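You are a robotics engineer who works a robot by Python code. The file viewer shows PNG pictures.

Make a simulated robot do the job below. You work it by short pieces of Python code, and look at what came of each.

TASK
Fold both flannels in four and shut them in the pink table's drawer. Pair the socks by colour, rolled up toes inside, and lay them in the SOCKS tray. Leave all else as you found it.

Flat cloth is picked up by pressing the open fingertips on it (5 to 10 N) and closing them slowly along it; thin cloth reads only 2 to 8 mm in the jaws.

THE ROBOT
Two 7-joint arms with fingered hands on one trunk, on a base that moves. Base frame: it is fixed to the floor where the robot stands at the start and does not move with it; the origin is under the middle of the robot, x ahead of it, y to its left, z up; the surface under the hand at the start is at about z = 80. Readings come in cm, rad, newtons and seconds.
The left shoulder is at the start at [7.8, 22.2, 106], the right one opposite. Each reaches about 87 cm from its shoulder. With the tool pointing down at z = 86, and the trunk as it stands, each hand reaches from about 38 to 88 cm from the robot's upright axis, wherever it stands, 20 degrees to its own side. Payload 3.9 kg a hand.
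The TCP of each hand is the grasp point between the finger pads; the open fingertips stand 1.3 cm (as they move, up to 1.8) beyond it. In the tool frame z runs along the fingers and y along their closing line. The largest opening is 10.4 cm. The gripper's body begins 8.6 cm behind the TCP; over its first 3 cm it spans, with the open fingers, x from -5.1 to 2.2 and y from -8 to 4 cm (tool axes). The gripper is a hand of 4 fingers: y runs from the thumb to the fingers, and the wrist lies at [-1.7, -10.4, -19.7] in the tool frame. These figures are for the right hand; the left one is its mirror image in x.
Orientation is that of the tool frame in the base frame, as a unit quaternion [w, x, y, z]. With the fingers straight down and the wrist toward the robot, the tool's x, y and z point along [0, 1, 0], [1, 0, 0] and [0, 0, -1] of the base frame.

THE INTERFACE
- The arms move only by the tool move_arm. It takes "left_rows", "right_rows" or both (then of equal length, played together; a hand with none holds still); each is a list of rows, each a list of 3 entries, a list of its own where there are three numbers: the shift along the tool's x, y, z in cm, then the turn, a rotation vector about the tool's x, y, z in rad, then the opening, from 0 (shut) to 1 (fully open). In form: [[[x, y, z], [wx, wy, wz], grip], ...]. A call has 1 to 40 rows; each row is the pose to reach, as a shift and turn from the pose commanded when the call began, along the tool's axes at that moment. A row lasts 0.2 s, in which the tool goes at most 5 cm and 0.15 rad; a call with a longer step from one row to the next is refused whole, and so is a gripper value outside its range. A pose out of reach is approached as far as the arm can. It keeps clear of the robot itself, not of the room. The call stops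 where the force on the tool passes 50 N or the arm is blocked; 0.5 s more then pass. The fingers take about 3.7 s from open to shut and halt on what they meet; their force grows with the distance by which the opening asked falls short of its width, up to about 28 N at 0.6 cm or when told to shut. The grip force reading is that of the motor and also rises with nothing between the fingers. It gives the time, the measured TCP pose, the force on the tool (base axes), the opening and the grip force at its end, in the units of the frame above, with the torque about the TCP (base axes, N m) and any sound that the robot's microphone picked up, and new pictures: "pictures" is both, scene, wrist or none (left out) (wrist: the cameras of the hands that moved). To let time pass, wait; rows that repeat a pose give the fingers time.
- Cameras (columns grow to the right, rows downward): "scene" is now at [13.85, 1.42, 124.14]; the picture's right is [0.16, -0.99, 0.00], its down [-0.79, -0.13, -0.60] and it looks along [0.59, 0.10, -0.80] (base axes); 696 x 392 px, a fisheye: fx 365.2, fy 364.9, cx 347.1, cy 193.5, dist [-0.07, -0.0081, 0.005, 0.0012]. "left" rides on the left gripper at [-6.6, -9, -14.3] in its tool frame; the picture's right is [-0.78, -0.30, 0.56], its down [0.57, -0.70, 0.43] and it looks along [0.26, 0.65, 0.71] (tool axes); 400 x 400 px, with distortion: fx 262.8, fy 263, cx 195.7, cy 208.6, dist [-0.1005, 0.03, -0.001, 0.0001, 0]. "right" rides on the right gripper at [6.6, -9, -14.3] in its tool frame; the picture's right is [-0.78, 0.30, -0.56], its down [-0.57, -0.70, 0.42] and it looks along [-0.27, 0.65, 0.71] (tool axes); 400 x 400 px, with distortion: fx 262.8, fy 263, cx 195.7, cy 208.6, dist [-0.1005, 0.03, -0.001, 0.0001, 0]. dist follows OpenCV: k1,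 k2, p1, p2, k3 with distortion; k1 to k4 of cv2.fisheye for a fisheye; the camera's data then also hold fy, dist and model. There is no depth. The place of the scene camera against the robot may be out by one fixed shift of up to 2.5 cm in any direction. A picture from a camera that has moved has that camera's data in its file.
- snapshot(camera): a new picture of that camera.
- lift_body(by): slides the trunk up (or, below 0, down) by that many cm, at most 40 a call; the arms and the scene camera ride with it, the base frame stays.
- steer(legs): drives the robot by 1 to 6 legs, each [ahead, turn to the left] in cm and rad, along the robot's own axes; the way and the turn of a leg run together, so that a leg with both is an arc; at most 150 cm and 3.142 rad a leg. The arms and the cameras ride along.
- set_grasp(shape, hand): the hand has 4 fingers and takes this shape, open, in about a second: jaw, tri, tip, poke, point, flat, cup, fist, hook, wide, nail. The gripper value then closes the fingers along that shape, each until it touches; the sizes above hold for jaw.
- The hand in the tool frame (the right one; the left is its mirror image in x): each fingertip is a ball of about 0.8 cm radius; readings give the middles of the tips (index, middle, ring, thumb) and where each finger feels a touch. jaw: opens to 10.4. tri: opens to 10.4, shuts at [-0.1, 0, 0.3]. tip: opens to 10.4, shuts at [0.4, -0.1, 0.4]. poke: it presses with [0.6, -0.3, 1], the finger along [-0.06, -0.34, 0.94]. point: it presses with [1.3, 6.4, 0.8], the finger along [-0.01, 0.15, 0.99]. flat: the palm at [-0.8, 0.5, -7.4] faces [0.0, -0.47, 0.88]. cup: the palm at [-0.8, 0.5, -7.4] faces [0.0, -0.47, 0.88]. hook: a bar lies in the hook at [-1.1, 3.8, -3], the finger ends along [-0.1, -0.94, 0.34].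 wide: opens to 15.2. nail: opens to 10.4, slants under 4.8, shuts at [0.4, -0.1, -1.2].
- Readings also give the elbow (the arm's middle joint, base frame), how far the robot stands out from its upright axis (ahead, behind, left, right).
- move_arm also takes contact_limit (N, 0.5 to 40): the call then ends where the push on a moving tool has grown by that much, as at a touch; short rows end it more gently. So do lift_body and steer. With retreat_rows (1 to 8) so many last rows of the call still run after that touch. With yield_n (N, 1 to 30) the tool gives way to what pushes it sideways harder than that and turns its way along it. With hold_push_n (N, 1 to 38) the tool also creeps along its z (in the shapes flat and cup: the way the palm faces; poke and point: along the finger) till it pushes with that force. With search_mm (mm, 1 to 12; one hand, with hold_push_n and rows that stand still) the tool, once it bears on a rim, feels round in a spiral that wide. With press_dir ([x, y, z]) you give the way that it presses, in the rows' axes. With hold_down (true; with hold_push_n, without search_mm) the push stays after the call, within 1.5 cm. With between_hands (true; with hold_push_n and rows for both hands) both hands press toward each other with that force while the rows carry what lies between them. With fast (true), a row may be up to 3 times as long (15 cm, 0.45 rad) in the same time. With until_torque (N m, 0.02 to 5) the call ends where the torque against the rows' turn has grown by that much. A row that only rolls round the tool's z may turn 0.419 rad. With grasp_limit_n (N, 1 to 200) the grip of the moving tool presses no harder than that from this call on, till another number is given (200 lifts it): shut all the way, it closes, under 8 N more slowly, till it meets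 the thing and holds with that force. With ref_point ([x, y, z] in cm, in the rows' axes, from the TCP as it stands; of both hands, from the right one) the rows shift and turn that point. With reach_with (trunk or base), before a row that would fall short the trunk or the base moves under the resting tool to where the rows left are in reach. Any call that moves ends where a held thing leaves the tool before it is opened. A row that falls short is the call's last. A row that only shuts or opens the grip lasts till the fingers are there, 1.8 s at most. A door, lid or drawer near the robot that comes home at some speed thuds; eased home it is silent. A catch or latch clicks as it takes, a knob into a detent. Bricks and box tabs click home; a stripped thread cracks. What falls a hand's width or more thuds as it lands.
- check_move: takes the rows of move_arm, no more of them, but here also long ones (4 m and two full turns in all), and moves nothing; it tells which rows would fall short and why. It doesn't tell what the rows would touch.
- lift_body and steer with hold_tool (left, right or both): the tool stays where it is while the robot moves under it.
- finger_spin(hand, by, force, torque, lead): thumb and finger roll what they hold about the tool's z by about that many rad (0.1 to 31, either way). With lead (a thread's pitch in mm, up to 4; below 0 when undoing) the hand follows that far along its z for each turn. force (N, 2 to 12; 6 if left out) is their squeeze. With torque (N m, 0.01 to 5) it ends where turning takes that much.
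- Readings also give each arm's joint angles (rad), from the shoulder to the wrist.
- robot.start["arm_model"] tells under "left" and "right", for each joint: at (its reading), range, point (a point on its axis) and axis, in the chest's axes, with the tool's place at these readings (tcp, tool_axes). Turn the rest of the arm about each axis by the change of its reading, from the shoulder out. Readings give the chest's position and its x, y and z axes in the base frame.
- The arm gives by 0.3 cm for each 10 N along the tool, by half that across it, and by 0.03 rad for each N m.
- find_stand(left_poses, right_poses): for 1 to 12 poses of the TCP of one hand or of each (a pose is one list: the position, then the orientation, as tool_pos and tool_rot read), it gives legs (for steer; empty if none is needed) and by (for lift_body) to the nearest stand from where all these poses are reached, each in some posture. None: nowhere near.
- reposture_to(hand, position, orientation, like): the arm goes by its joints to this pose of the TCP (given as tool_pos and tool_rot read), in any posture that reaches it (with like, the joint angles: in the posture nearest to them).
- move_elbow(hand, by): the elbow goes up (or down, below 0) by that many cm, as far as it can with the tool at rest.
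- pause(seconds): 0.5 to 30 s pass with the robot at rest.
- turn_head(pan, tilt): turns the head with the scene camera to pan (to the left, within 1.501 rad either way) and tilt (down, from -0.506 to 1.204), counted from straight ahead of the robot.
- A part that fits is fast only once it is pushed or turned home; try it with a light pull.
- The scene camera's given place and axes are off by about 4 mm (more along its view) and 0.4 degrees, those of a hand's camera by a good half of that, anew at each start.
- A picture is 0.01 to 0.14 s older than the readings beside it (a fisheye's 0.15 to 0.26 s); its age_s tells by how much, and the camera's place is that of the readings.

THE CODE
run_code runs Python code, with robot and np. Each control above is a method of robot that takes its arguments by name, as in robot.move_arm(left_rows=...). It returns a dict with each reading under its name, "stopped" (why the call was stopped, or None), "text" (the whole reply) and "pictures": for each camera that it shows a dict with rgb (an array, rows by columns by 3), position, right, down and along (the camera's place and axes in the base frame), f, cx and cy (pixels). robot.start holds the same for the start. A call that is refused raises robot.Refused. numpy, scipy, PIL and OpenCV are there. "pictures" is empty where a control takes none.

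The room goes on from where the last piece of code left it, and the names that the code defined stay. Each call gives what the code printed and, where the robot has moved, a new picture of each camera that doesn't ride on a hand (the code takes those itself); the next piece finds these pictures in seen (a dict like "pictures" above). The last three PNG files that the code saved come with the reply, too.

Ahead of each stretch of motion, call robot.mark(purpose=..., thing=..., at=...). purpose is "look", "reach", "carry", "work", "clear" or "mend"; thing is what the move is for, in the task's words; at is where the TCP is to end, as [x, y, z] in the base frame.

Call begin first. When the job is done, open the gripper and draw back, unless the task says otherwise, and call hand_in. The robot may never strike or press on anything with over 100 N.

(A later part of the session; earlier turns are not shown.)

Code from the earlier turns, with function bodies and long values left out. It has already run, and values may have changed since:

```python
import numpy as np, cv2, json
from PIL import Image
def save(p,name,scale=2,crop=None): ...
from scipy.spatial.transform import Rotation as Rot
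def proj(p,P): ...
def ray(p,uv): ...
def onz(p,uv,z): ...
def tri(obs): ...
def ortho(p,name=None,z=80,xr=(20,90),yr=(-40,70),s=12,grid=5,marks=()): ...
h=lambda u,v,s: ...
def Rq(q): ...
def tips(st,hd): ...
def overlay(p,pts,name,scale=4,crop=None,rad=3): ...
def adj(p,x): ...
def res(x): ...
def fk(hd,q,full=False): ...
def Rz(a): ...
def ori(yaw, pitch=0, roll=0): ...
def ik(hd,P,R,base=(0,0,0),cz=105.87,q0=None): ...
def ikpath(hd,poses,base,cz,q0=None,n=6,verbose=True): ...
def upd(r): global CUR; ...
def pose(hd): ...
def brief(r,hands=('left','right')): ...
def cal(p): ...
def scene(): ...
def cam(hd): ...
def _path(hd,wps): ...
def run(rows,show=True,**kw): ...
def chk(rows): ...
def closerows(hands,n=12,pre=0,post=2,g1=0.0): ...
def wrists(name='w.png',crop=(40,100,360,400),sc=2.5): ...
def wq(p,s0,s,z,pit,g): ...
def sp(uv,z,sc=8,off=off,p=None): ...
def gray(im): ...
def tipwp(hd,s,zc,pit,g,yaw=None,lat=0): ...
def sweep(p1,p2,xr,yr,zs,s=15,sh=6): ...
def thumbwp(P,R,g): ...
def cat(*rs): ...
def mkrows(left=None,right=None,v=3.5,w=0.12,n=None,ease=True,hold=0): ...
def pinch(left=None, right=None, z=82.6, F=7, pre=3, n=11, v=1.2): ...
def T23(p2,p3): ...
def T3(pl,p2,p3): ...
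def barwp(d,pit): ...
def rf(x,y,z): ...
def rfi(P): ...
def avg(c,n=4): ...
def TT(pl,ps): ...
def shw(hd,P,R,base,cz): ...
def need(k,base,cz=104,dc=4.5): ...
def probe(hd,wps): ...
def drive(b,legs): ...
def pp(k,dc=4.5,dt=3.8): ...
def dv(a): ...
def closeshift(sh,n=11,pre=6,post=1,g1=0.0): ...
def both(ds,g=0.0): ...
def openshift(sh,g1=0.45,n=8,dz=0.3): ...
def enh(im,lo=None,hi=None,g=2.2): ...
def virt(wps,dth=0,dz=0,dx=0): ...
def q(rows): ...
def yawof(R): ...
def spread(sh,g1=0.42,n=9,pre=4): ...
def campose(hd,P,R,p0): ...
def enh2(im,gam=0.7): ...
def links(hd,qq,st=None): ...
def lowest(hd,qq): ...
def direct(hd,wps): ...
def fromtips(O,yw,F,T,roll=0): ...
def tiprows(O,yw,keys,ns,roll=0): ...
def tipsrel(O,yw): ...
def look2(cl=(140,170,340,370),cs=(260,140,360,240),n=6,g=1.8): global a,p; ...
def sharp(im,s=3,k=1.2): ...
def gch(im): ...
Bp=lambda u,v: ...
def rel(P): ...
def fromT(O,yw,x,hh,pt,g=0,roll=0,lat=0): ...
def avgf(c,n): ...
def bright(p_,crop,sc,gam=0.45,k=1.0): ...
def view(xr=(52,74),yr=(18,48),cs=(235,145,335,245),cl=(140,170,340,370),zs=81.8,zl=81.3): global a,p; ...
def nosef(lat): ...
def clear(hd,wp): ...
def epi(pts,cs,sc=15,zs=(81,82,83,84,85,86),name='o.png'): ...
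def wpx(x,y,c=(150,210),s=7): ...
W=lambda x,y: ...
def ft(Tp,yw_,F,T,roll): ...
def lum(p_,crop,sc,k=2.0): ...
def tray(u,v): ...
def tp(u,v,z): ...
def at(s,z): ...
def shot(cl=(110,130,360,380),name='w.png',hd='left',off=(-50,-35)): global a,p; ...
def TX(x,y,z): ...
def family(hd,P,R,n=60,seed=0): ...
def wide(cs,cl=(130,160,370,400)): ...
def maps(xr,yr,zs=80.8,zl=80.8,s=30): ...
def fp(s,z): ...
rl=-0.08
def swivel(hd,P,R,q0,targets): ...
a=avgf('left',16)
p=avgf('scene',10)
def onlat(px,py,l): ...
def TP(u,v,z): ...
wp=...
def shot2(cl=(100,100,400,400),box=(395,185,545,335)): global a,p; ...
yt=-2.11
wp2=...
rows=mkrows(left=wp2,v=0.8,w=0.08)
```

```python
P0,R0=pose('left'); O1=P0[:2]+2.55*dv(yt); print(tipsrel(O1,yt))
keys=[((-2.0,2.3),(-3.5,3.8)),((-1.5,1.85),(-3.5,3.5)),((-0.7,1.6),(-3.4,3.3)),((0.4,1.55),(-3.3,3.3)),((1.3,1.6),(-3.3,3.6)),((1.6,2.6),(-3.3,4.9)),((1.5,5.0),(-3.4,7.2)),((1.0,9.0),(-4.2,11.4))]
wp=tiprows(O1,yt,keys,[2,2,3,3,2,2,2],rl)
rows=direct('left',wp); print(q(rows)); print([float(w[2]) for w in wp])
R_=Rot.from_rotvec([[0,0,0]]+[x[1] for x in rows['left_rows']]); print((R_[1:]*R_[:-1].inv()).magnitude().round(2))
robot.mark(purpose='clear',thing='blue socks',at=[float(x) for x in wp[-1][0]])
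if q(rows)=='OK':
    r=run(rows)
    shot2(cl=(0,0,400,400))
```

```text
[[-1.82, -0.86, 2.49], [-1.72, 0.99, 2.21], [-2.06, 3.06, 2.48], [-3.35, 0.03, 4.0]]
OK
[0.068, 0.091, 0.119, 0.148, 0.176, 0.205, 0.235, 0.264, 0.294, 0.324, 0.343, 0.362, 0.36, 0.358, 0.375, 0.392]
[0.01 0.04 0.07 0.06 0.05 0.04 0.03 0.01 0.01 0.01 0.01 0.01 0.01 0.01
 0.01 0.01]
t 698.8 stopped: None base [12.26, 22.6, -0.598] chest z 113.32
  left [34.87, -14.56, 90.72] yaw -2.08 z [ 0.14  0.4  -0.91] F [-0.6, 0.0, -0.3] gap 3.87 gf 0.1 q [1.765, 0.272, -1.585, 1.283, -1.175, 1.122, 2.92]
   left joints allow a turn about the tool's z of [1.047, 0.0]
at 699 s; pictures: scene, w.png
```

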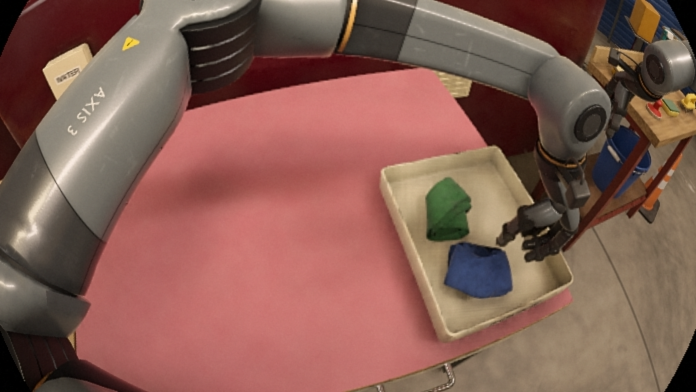

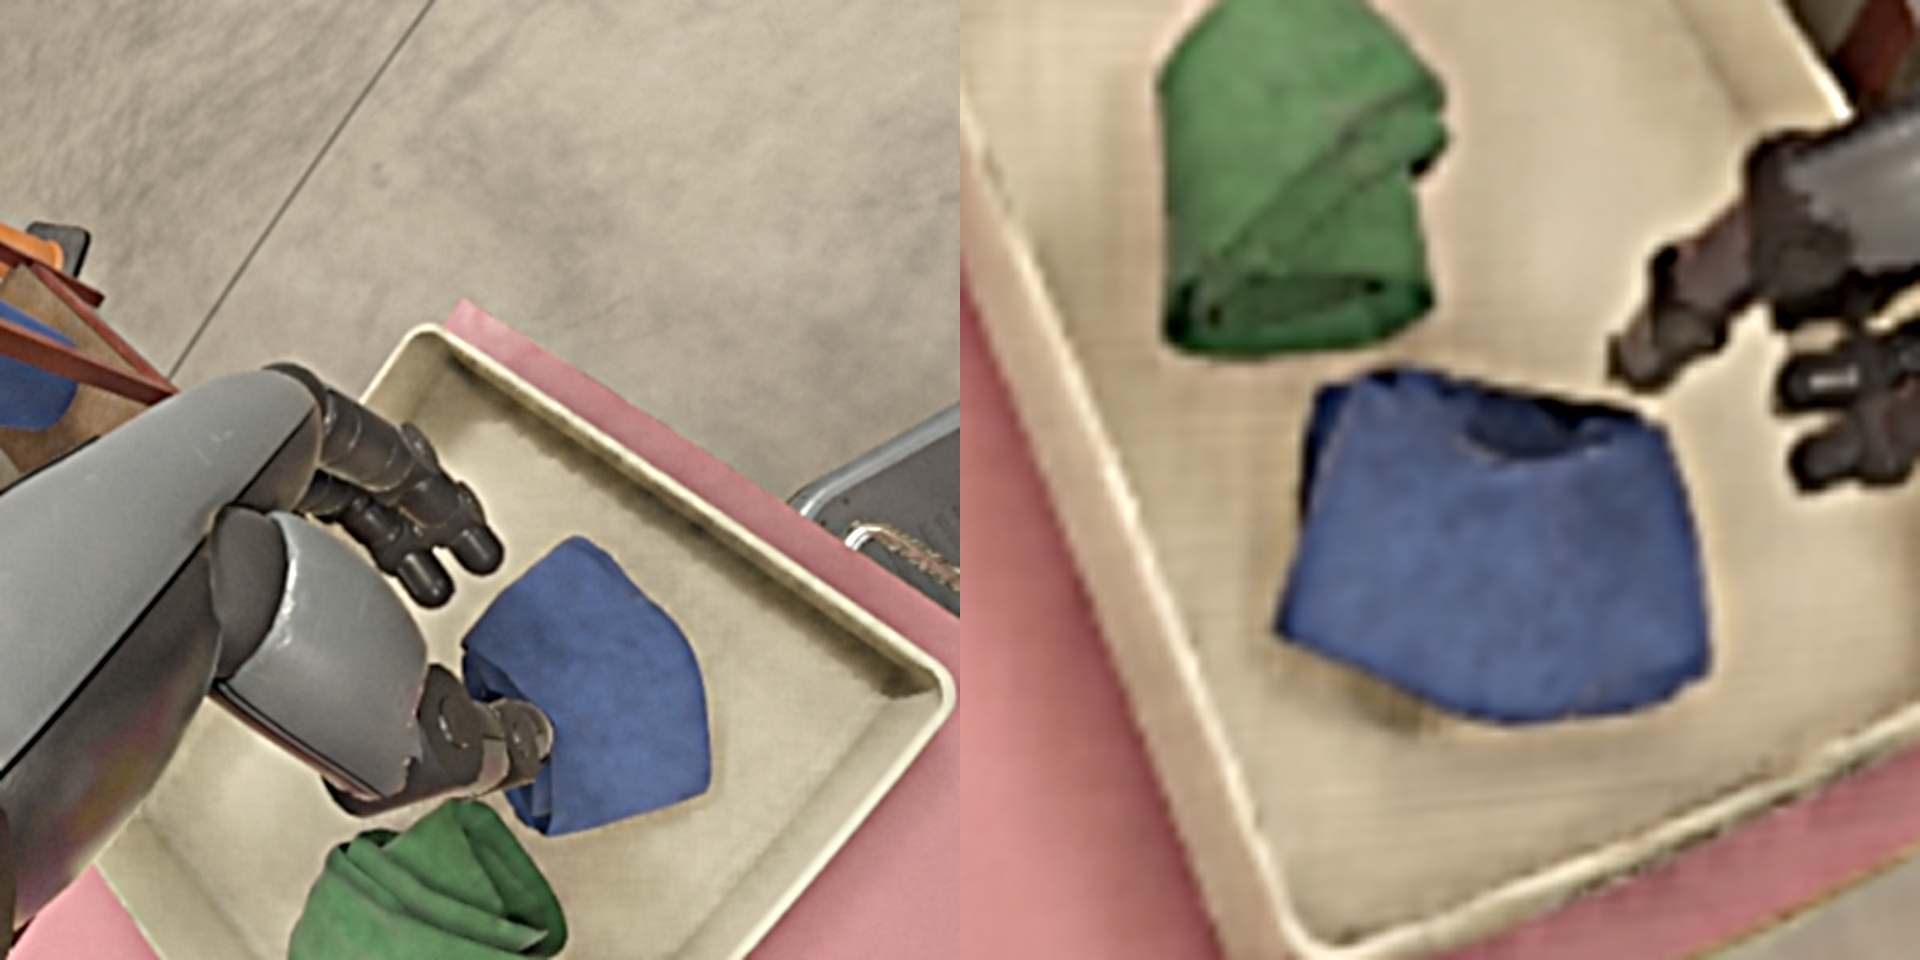

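```python
import os
print(os.getcwd(), [(f,os.path.getsize(f)) for f in os.listdir('.')][:40])
p0=cal(robot.start['pictures']['scene'])
print(p0['position'],p0['along'])
i0=ortho(p0,None,z=80.6,xr=(25,90),yr=(-30,55),s=16)
Image.fromarray(i0).save('s.png')
i1=ortho(p,None,z=82.5,xr=(26,58),yr=(-26,0),s=30); i2=ortho(a,None,z=82.5,xr=(26,58),yr=(-26,0),s=30)
Image.fromarray(enh(np.hstack([i1,i2]),g=1.5)).save('o.png')
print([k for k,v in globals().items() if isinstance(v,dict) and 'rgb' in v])
```

```text
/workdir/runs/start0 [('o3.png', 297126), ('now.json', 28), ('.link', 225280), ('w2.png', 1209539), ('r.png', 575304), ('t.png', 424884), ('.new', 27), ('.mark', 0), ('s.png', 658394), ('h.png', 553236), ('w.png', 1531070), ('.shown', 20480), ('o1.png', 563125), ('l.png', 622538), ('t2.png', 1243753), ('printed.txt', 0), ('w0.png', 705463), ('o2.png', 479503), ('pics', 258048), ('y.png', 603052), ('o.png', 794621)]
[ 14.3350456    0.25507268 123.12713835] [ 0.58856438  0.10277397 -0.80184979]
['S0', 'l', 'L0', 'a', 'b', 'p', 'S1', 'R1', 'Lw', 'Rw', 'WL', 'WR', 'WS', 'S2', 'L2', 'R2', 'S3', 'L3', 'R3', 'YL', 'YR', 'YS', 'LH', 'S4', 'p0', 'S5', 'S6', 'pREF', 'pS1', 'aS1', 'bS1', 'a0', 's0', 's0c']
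at 699 s; pictures: s.png, o.png
```

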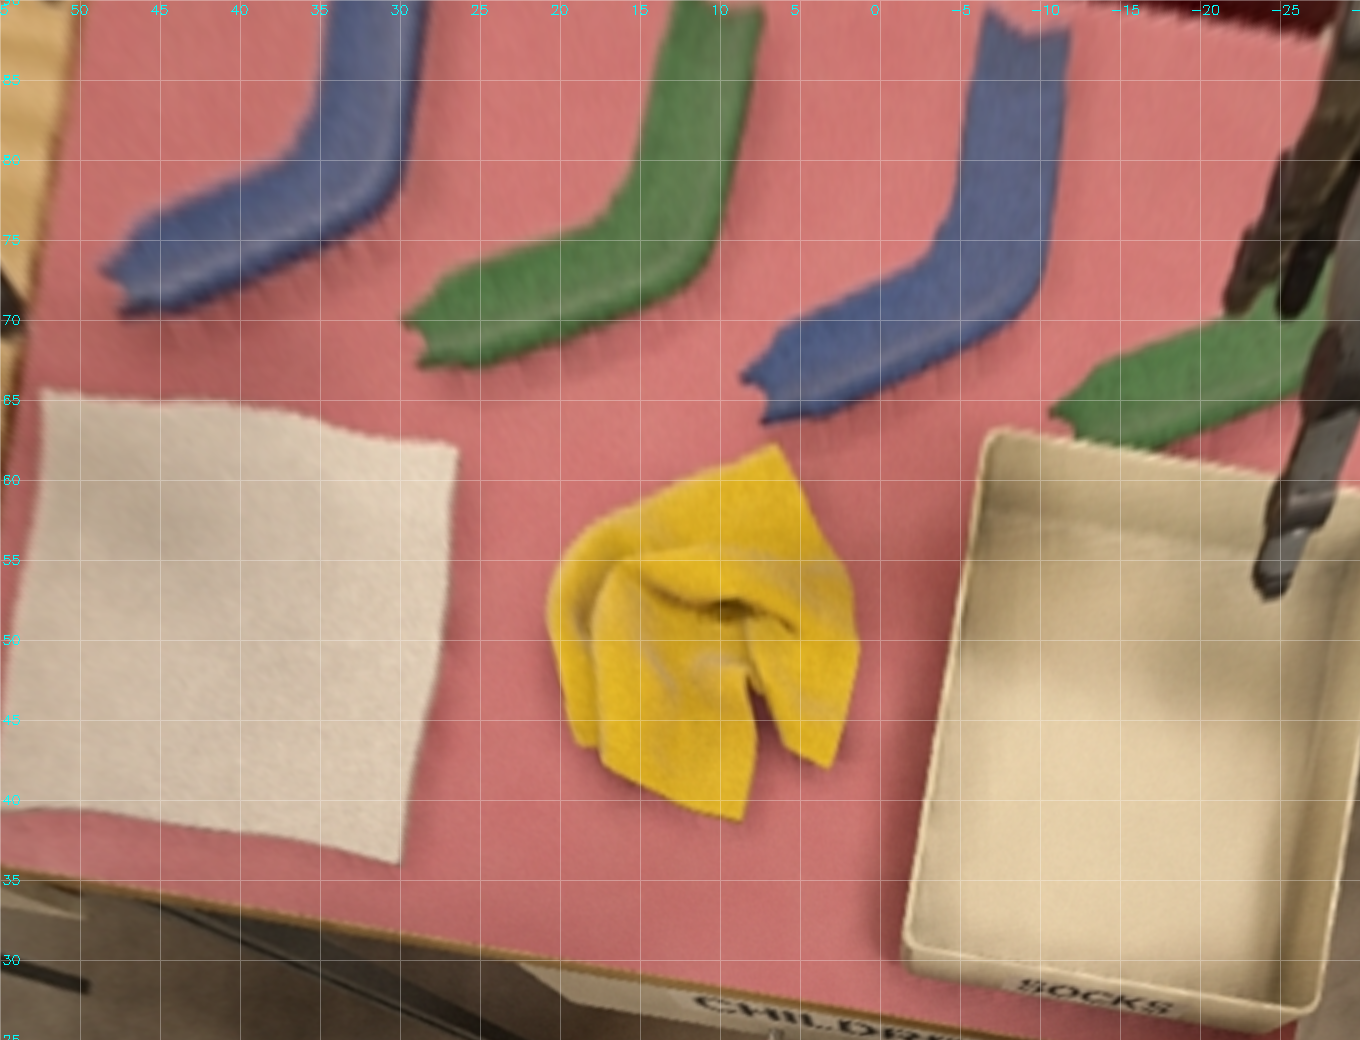

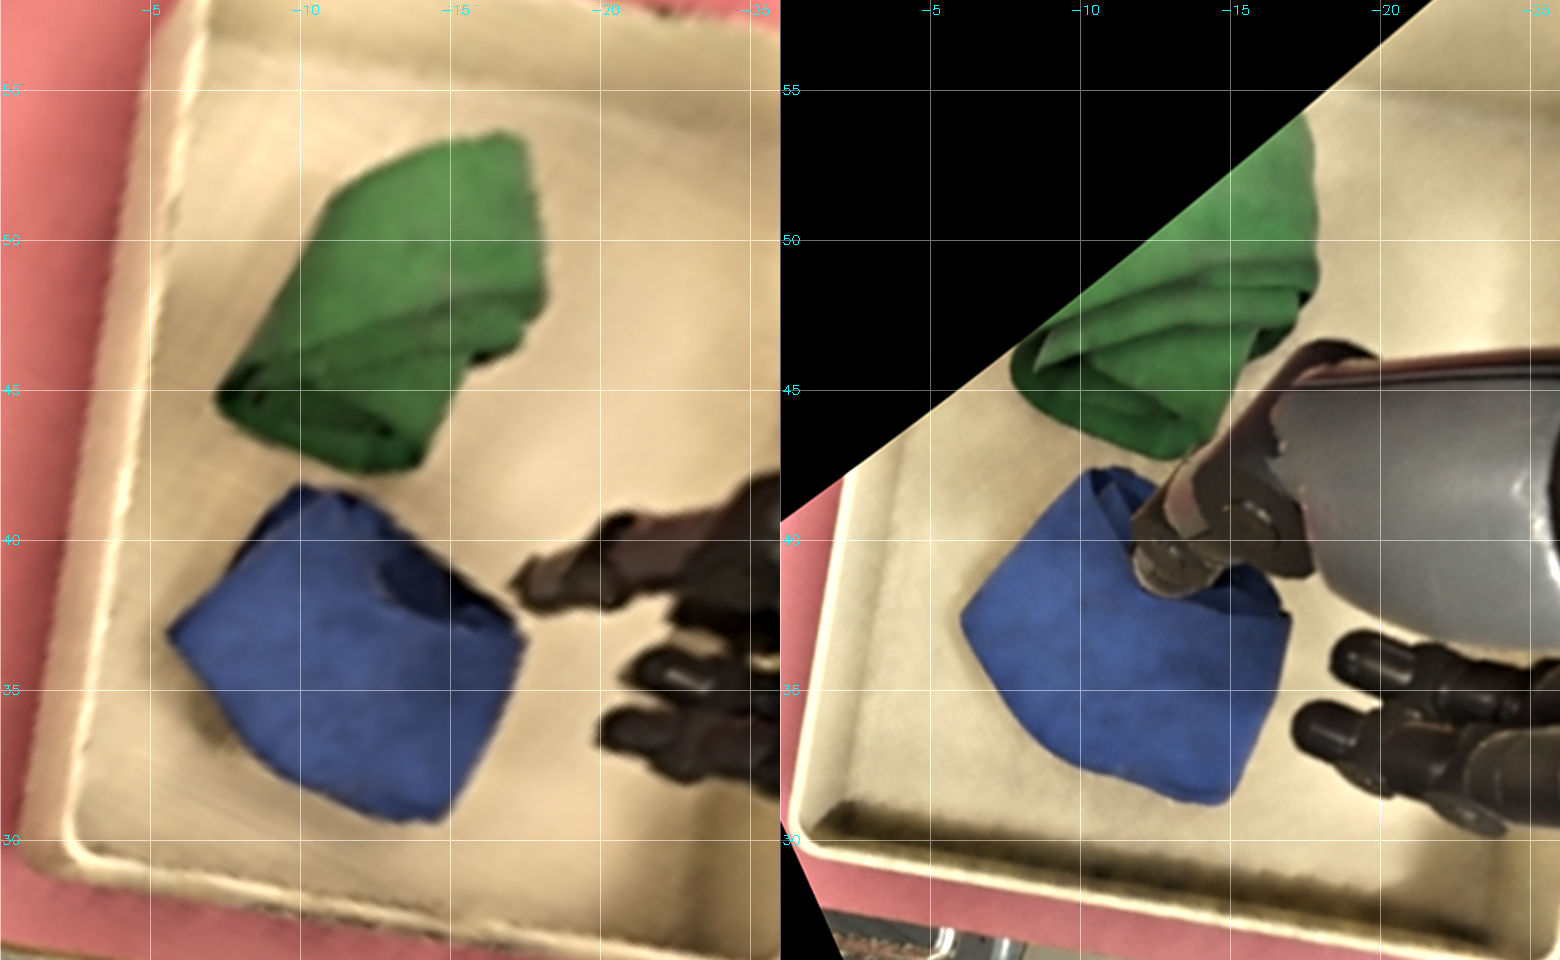

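```python
wp=[(np.array([37.5,-10,96.5]),ori(-2.1,-0.35,rl),0.6),(np.array([44,6,101]),ori(-1.85,-0.15,0),0.85),(np.array([48,26,103]),ori(-1.35,0.0,0),1.0)]
clear('left',wp)
rows=mkrows(left=wp,v=3.5,w=0.1); print(len(rows['left_rows']),q(rows))
robot.mark(purpose='clear',thing='socks in the SOCKS tray',at=[48.0,26.0,103.0])
if q(rows)=='OK':
    r=run(rows)
    p=avgf('scene',10)
    Image.fromarray(p['rgb']).resize((1392,784),Image.LANCZOS).save('s.png')
    Image.fromarray(bright(p,(370,135,590,355),4.5,0.8)).save('w.png')
```

```text
[ 37.5 -10.   96.5] [ 1.78  0.56 -1.52  1.57 -1.16  1.11  2.96] 0.02 0.001 margin 0.04 low 33.7 elbow z 123.0
[ 44   6 101] [ 2.06  1.4  -1.85  2.26 -1.07  0.8   2.94] 0.0 0.0 margin 0.06 low 37.6 elbow z 129.8
[ 48  26 103] [ 2.28  2.54 -2.05  2.48 -1.21  1.3   2.79] 3.25 0.076 margin 0.03 low 38.5 elbow z 113.0
17 left hand would fall short: row 14, 15, 16, 17 (row 14: joint 3, 4, 7 at its end (1 is at the shoulder); short by 2.8 cm and 0.07 rad
at 699 s; pictures: scene
```

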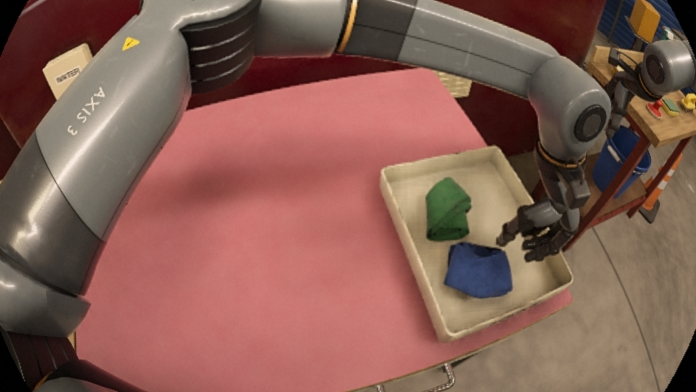

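```python
wp=[(np.array([38,-11,96.0]),ori(-2.12,-0.35,rl),0.6),(np.array([47,1,100]),ori(-1.9,-0.2,0),0.85),(np.array([57,15,101]),ori(-1.6,-0.1,0),1.0)]
clear('left',wp)
rows=mkrows(left=wp,v=3.5,w=0.1); print(len(rows['left_rows']),q(rows))
robot.mark(purpose='clear',thing='socks in the SOCKS tray',at=[57.0,15.0,101.0])
if q(rows)=='OK':
    r=run(rows)
    p=avgf('scene',10); a=avgf('left',10); b=avgf('right',6)
    Image.fromarray(p['rgb']).resize((1392,784),Image.LANCZOS).save('s.png')
    Image.fromarray(bright(p,(370,135,590,355),4.5,0.8)).save('w.png')
    Image.fromarray(np.hstack([bright(a,(0,0,400,400),2.4,0.8),bright(b,(0,0,400,400),2.4,0.8)])).save('o.png')
```

```text
[ 38. -11.  96.] [ 1.77  0.53 -1.52  1.52 -1.16  1.12  2.91] 0.02 0.0 margin 0.09 low 33.1 elbow z 122.4
[ 47   1 100] [ 1.69  1.19 -1.47  2.   -1.2   1.01  2.94] 0.0 0.0 margin 0.06 low 37.0 elbow z 124.2
[ 57  15 101] [ 1.52  1.86 -1.47  2.19 -1.06  0.94  2.67] 0.0 0.0 margin 0.32 low 36.0 elbow z 123.9
15 OK
t 702.3 stopped: None base [12.26, 22.6, -0.598] chest z 113.32
  left [56.93, 15.04, 101.05] yaw -1.60 z [ 0.01  0.1  -0.99] F [-0.8, 0.0, -0.2] gap 9.9 gf 0.0 q [1.473, 1.85, -1.41, 2.19, -1.063, 0.941, 2.683]
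   left joints allow a turn about the tool's z of [5.76, -0.175]
at 702 s; pictures: scene, s.png, w.png, o.png
```

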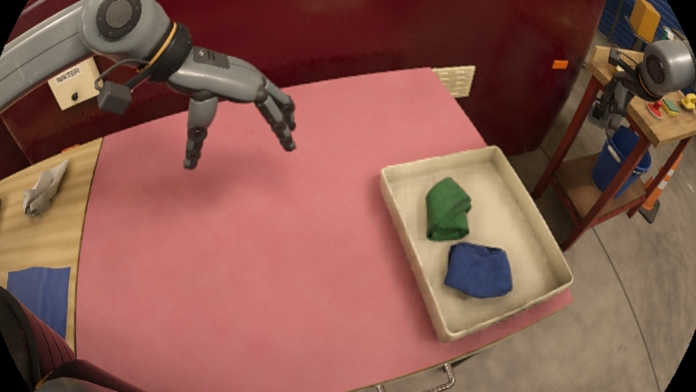

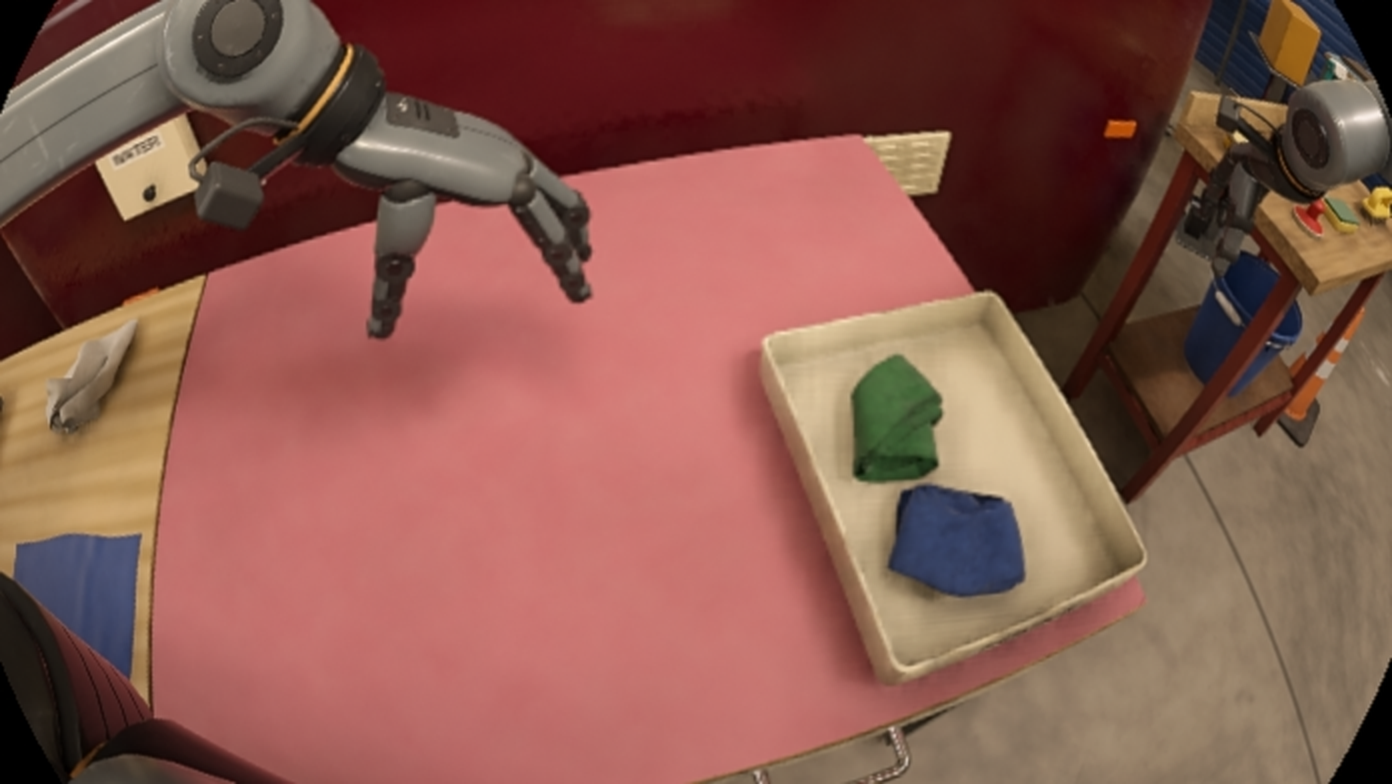

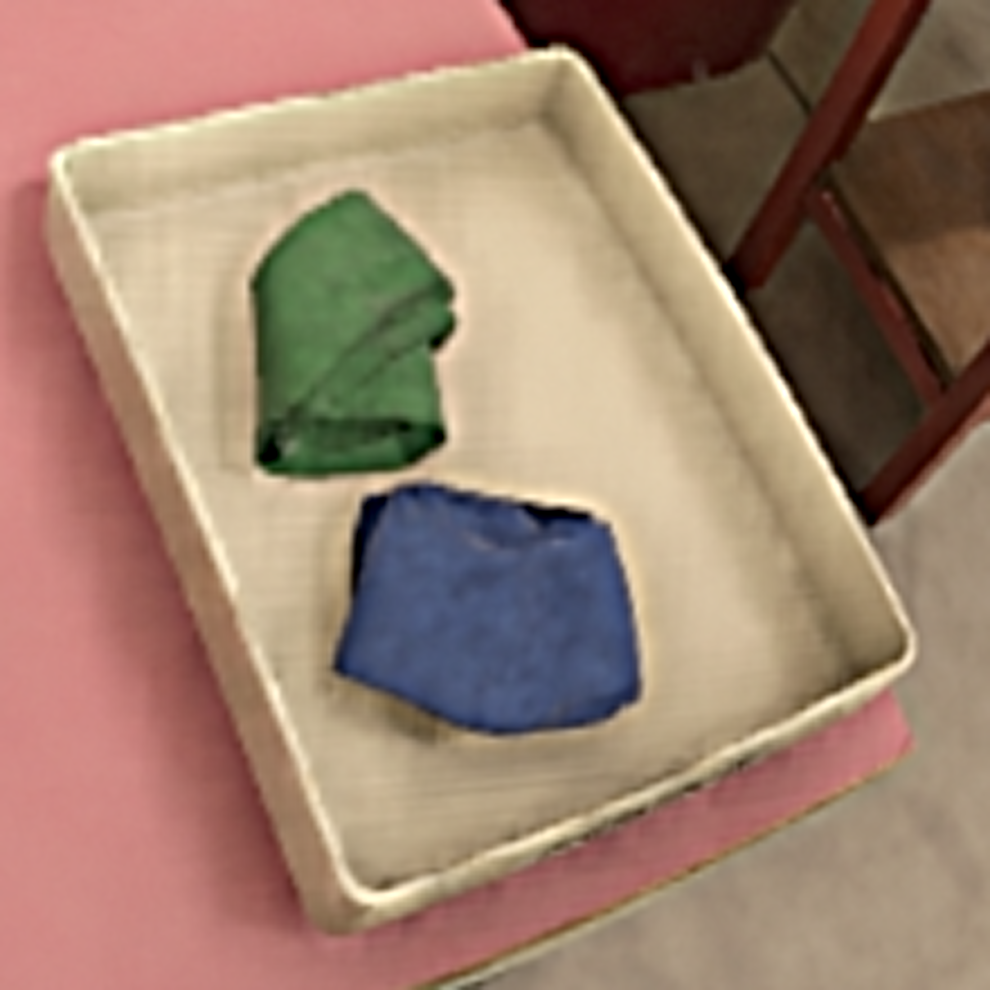

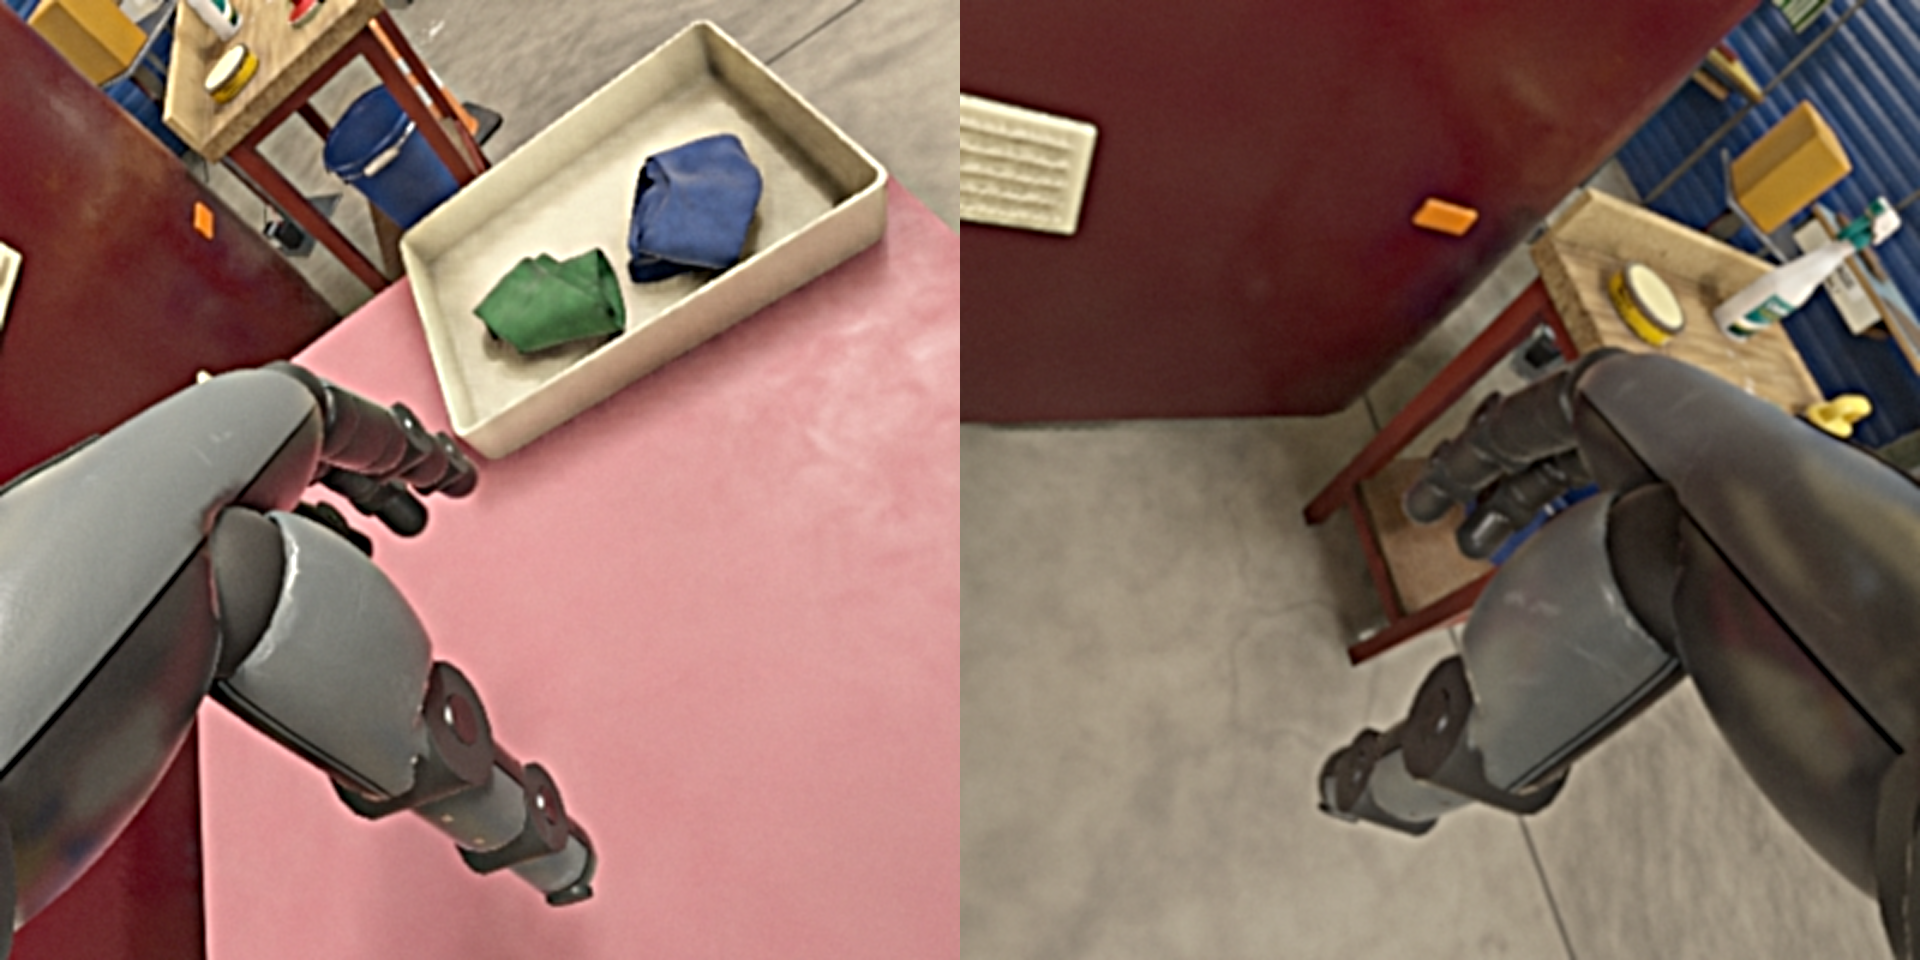

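```python
a=avgf('left',16); p=avgf('scene',10)
Image.fromarray(bright(a,(185,40,335,165),8,0.7)).save('w.png')
i0=ortho(p0,None,z=74,xr=(15,45),yr=(-32,30),s=16); i1=ortho(p,None,z=74,xr=(15,45),yr=(-32,30),s=16)
i2=ortho(p0,None,z=85.7,xr=(20,62),yr=(-32,4),s=13); i3=ortho(p,None,z=85.7,xr=(20,62),yr=(-32,4),s=13)
Image.fromarray(np.vstack([i0,i1])).save('o.png'); Image.fromarray(np.hstack([i2,i3])).save('s.png')
```

```text
at 702 s; pictures: w.png, o.png, s.png
```

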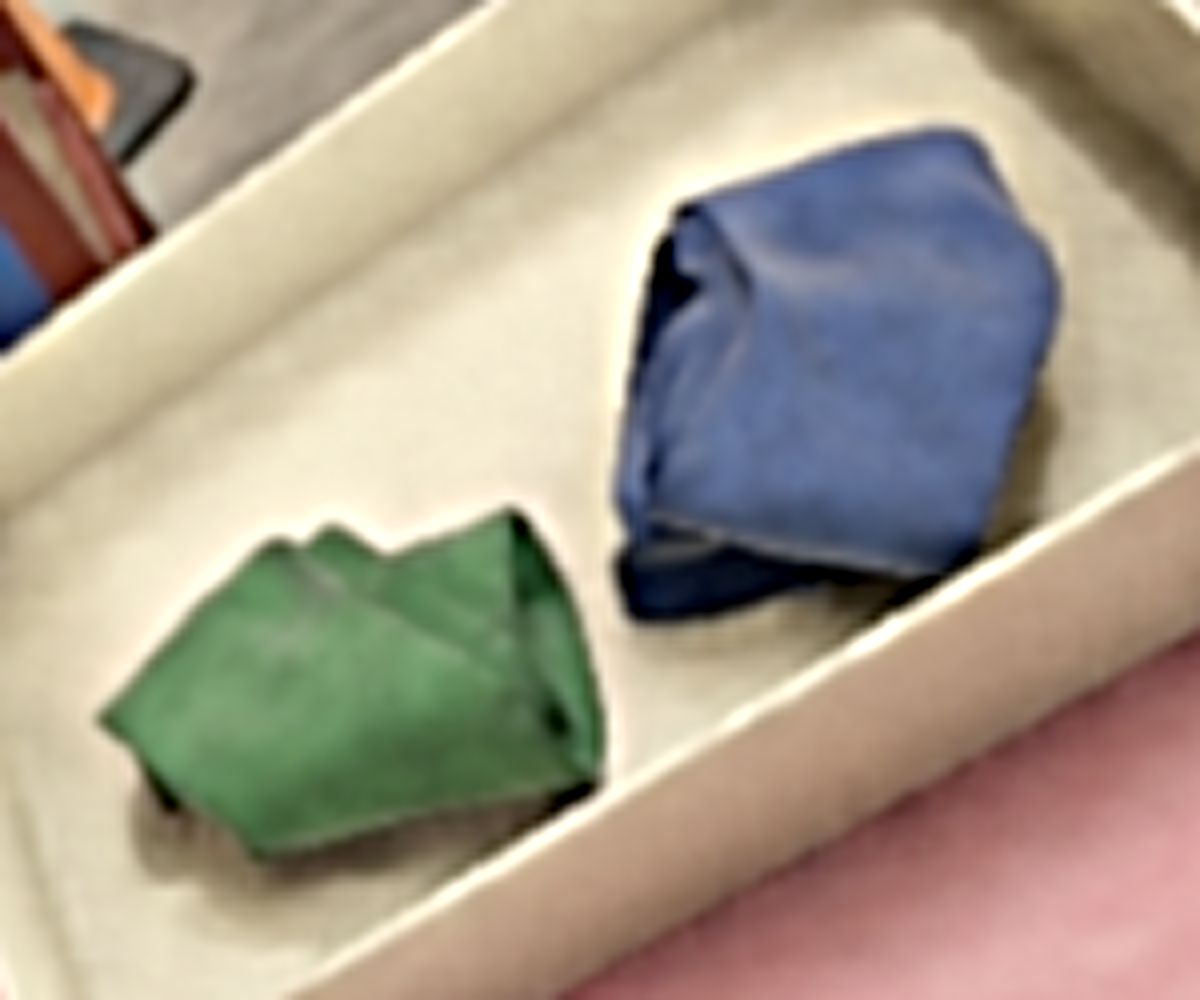

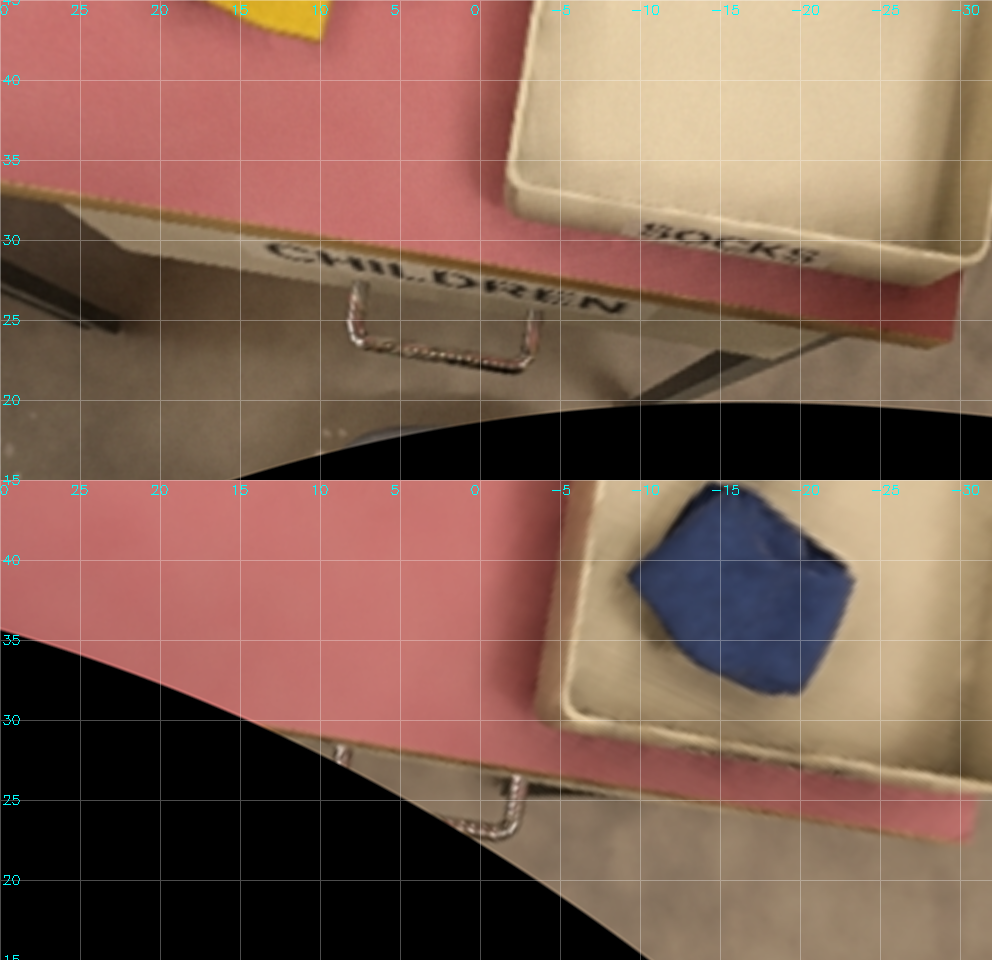

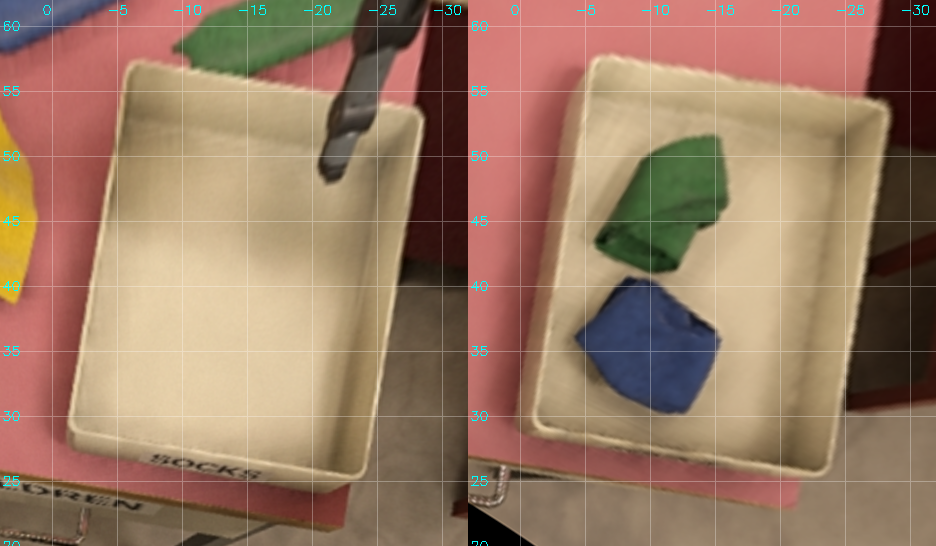

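Request:
hand_in()

```text
Handed in.
```

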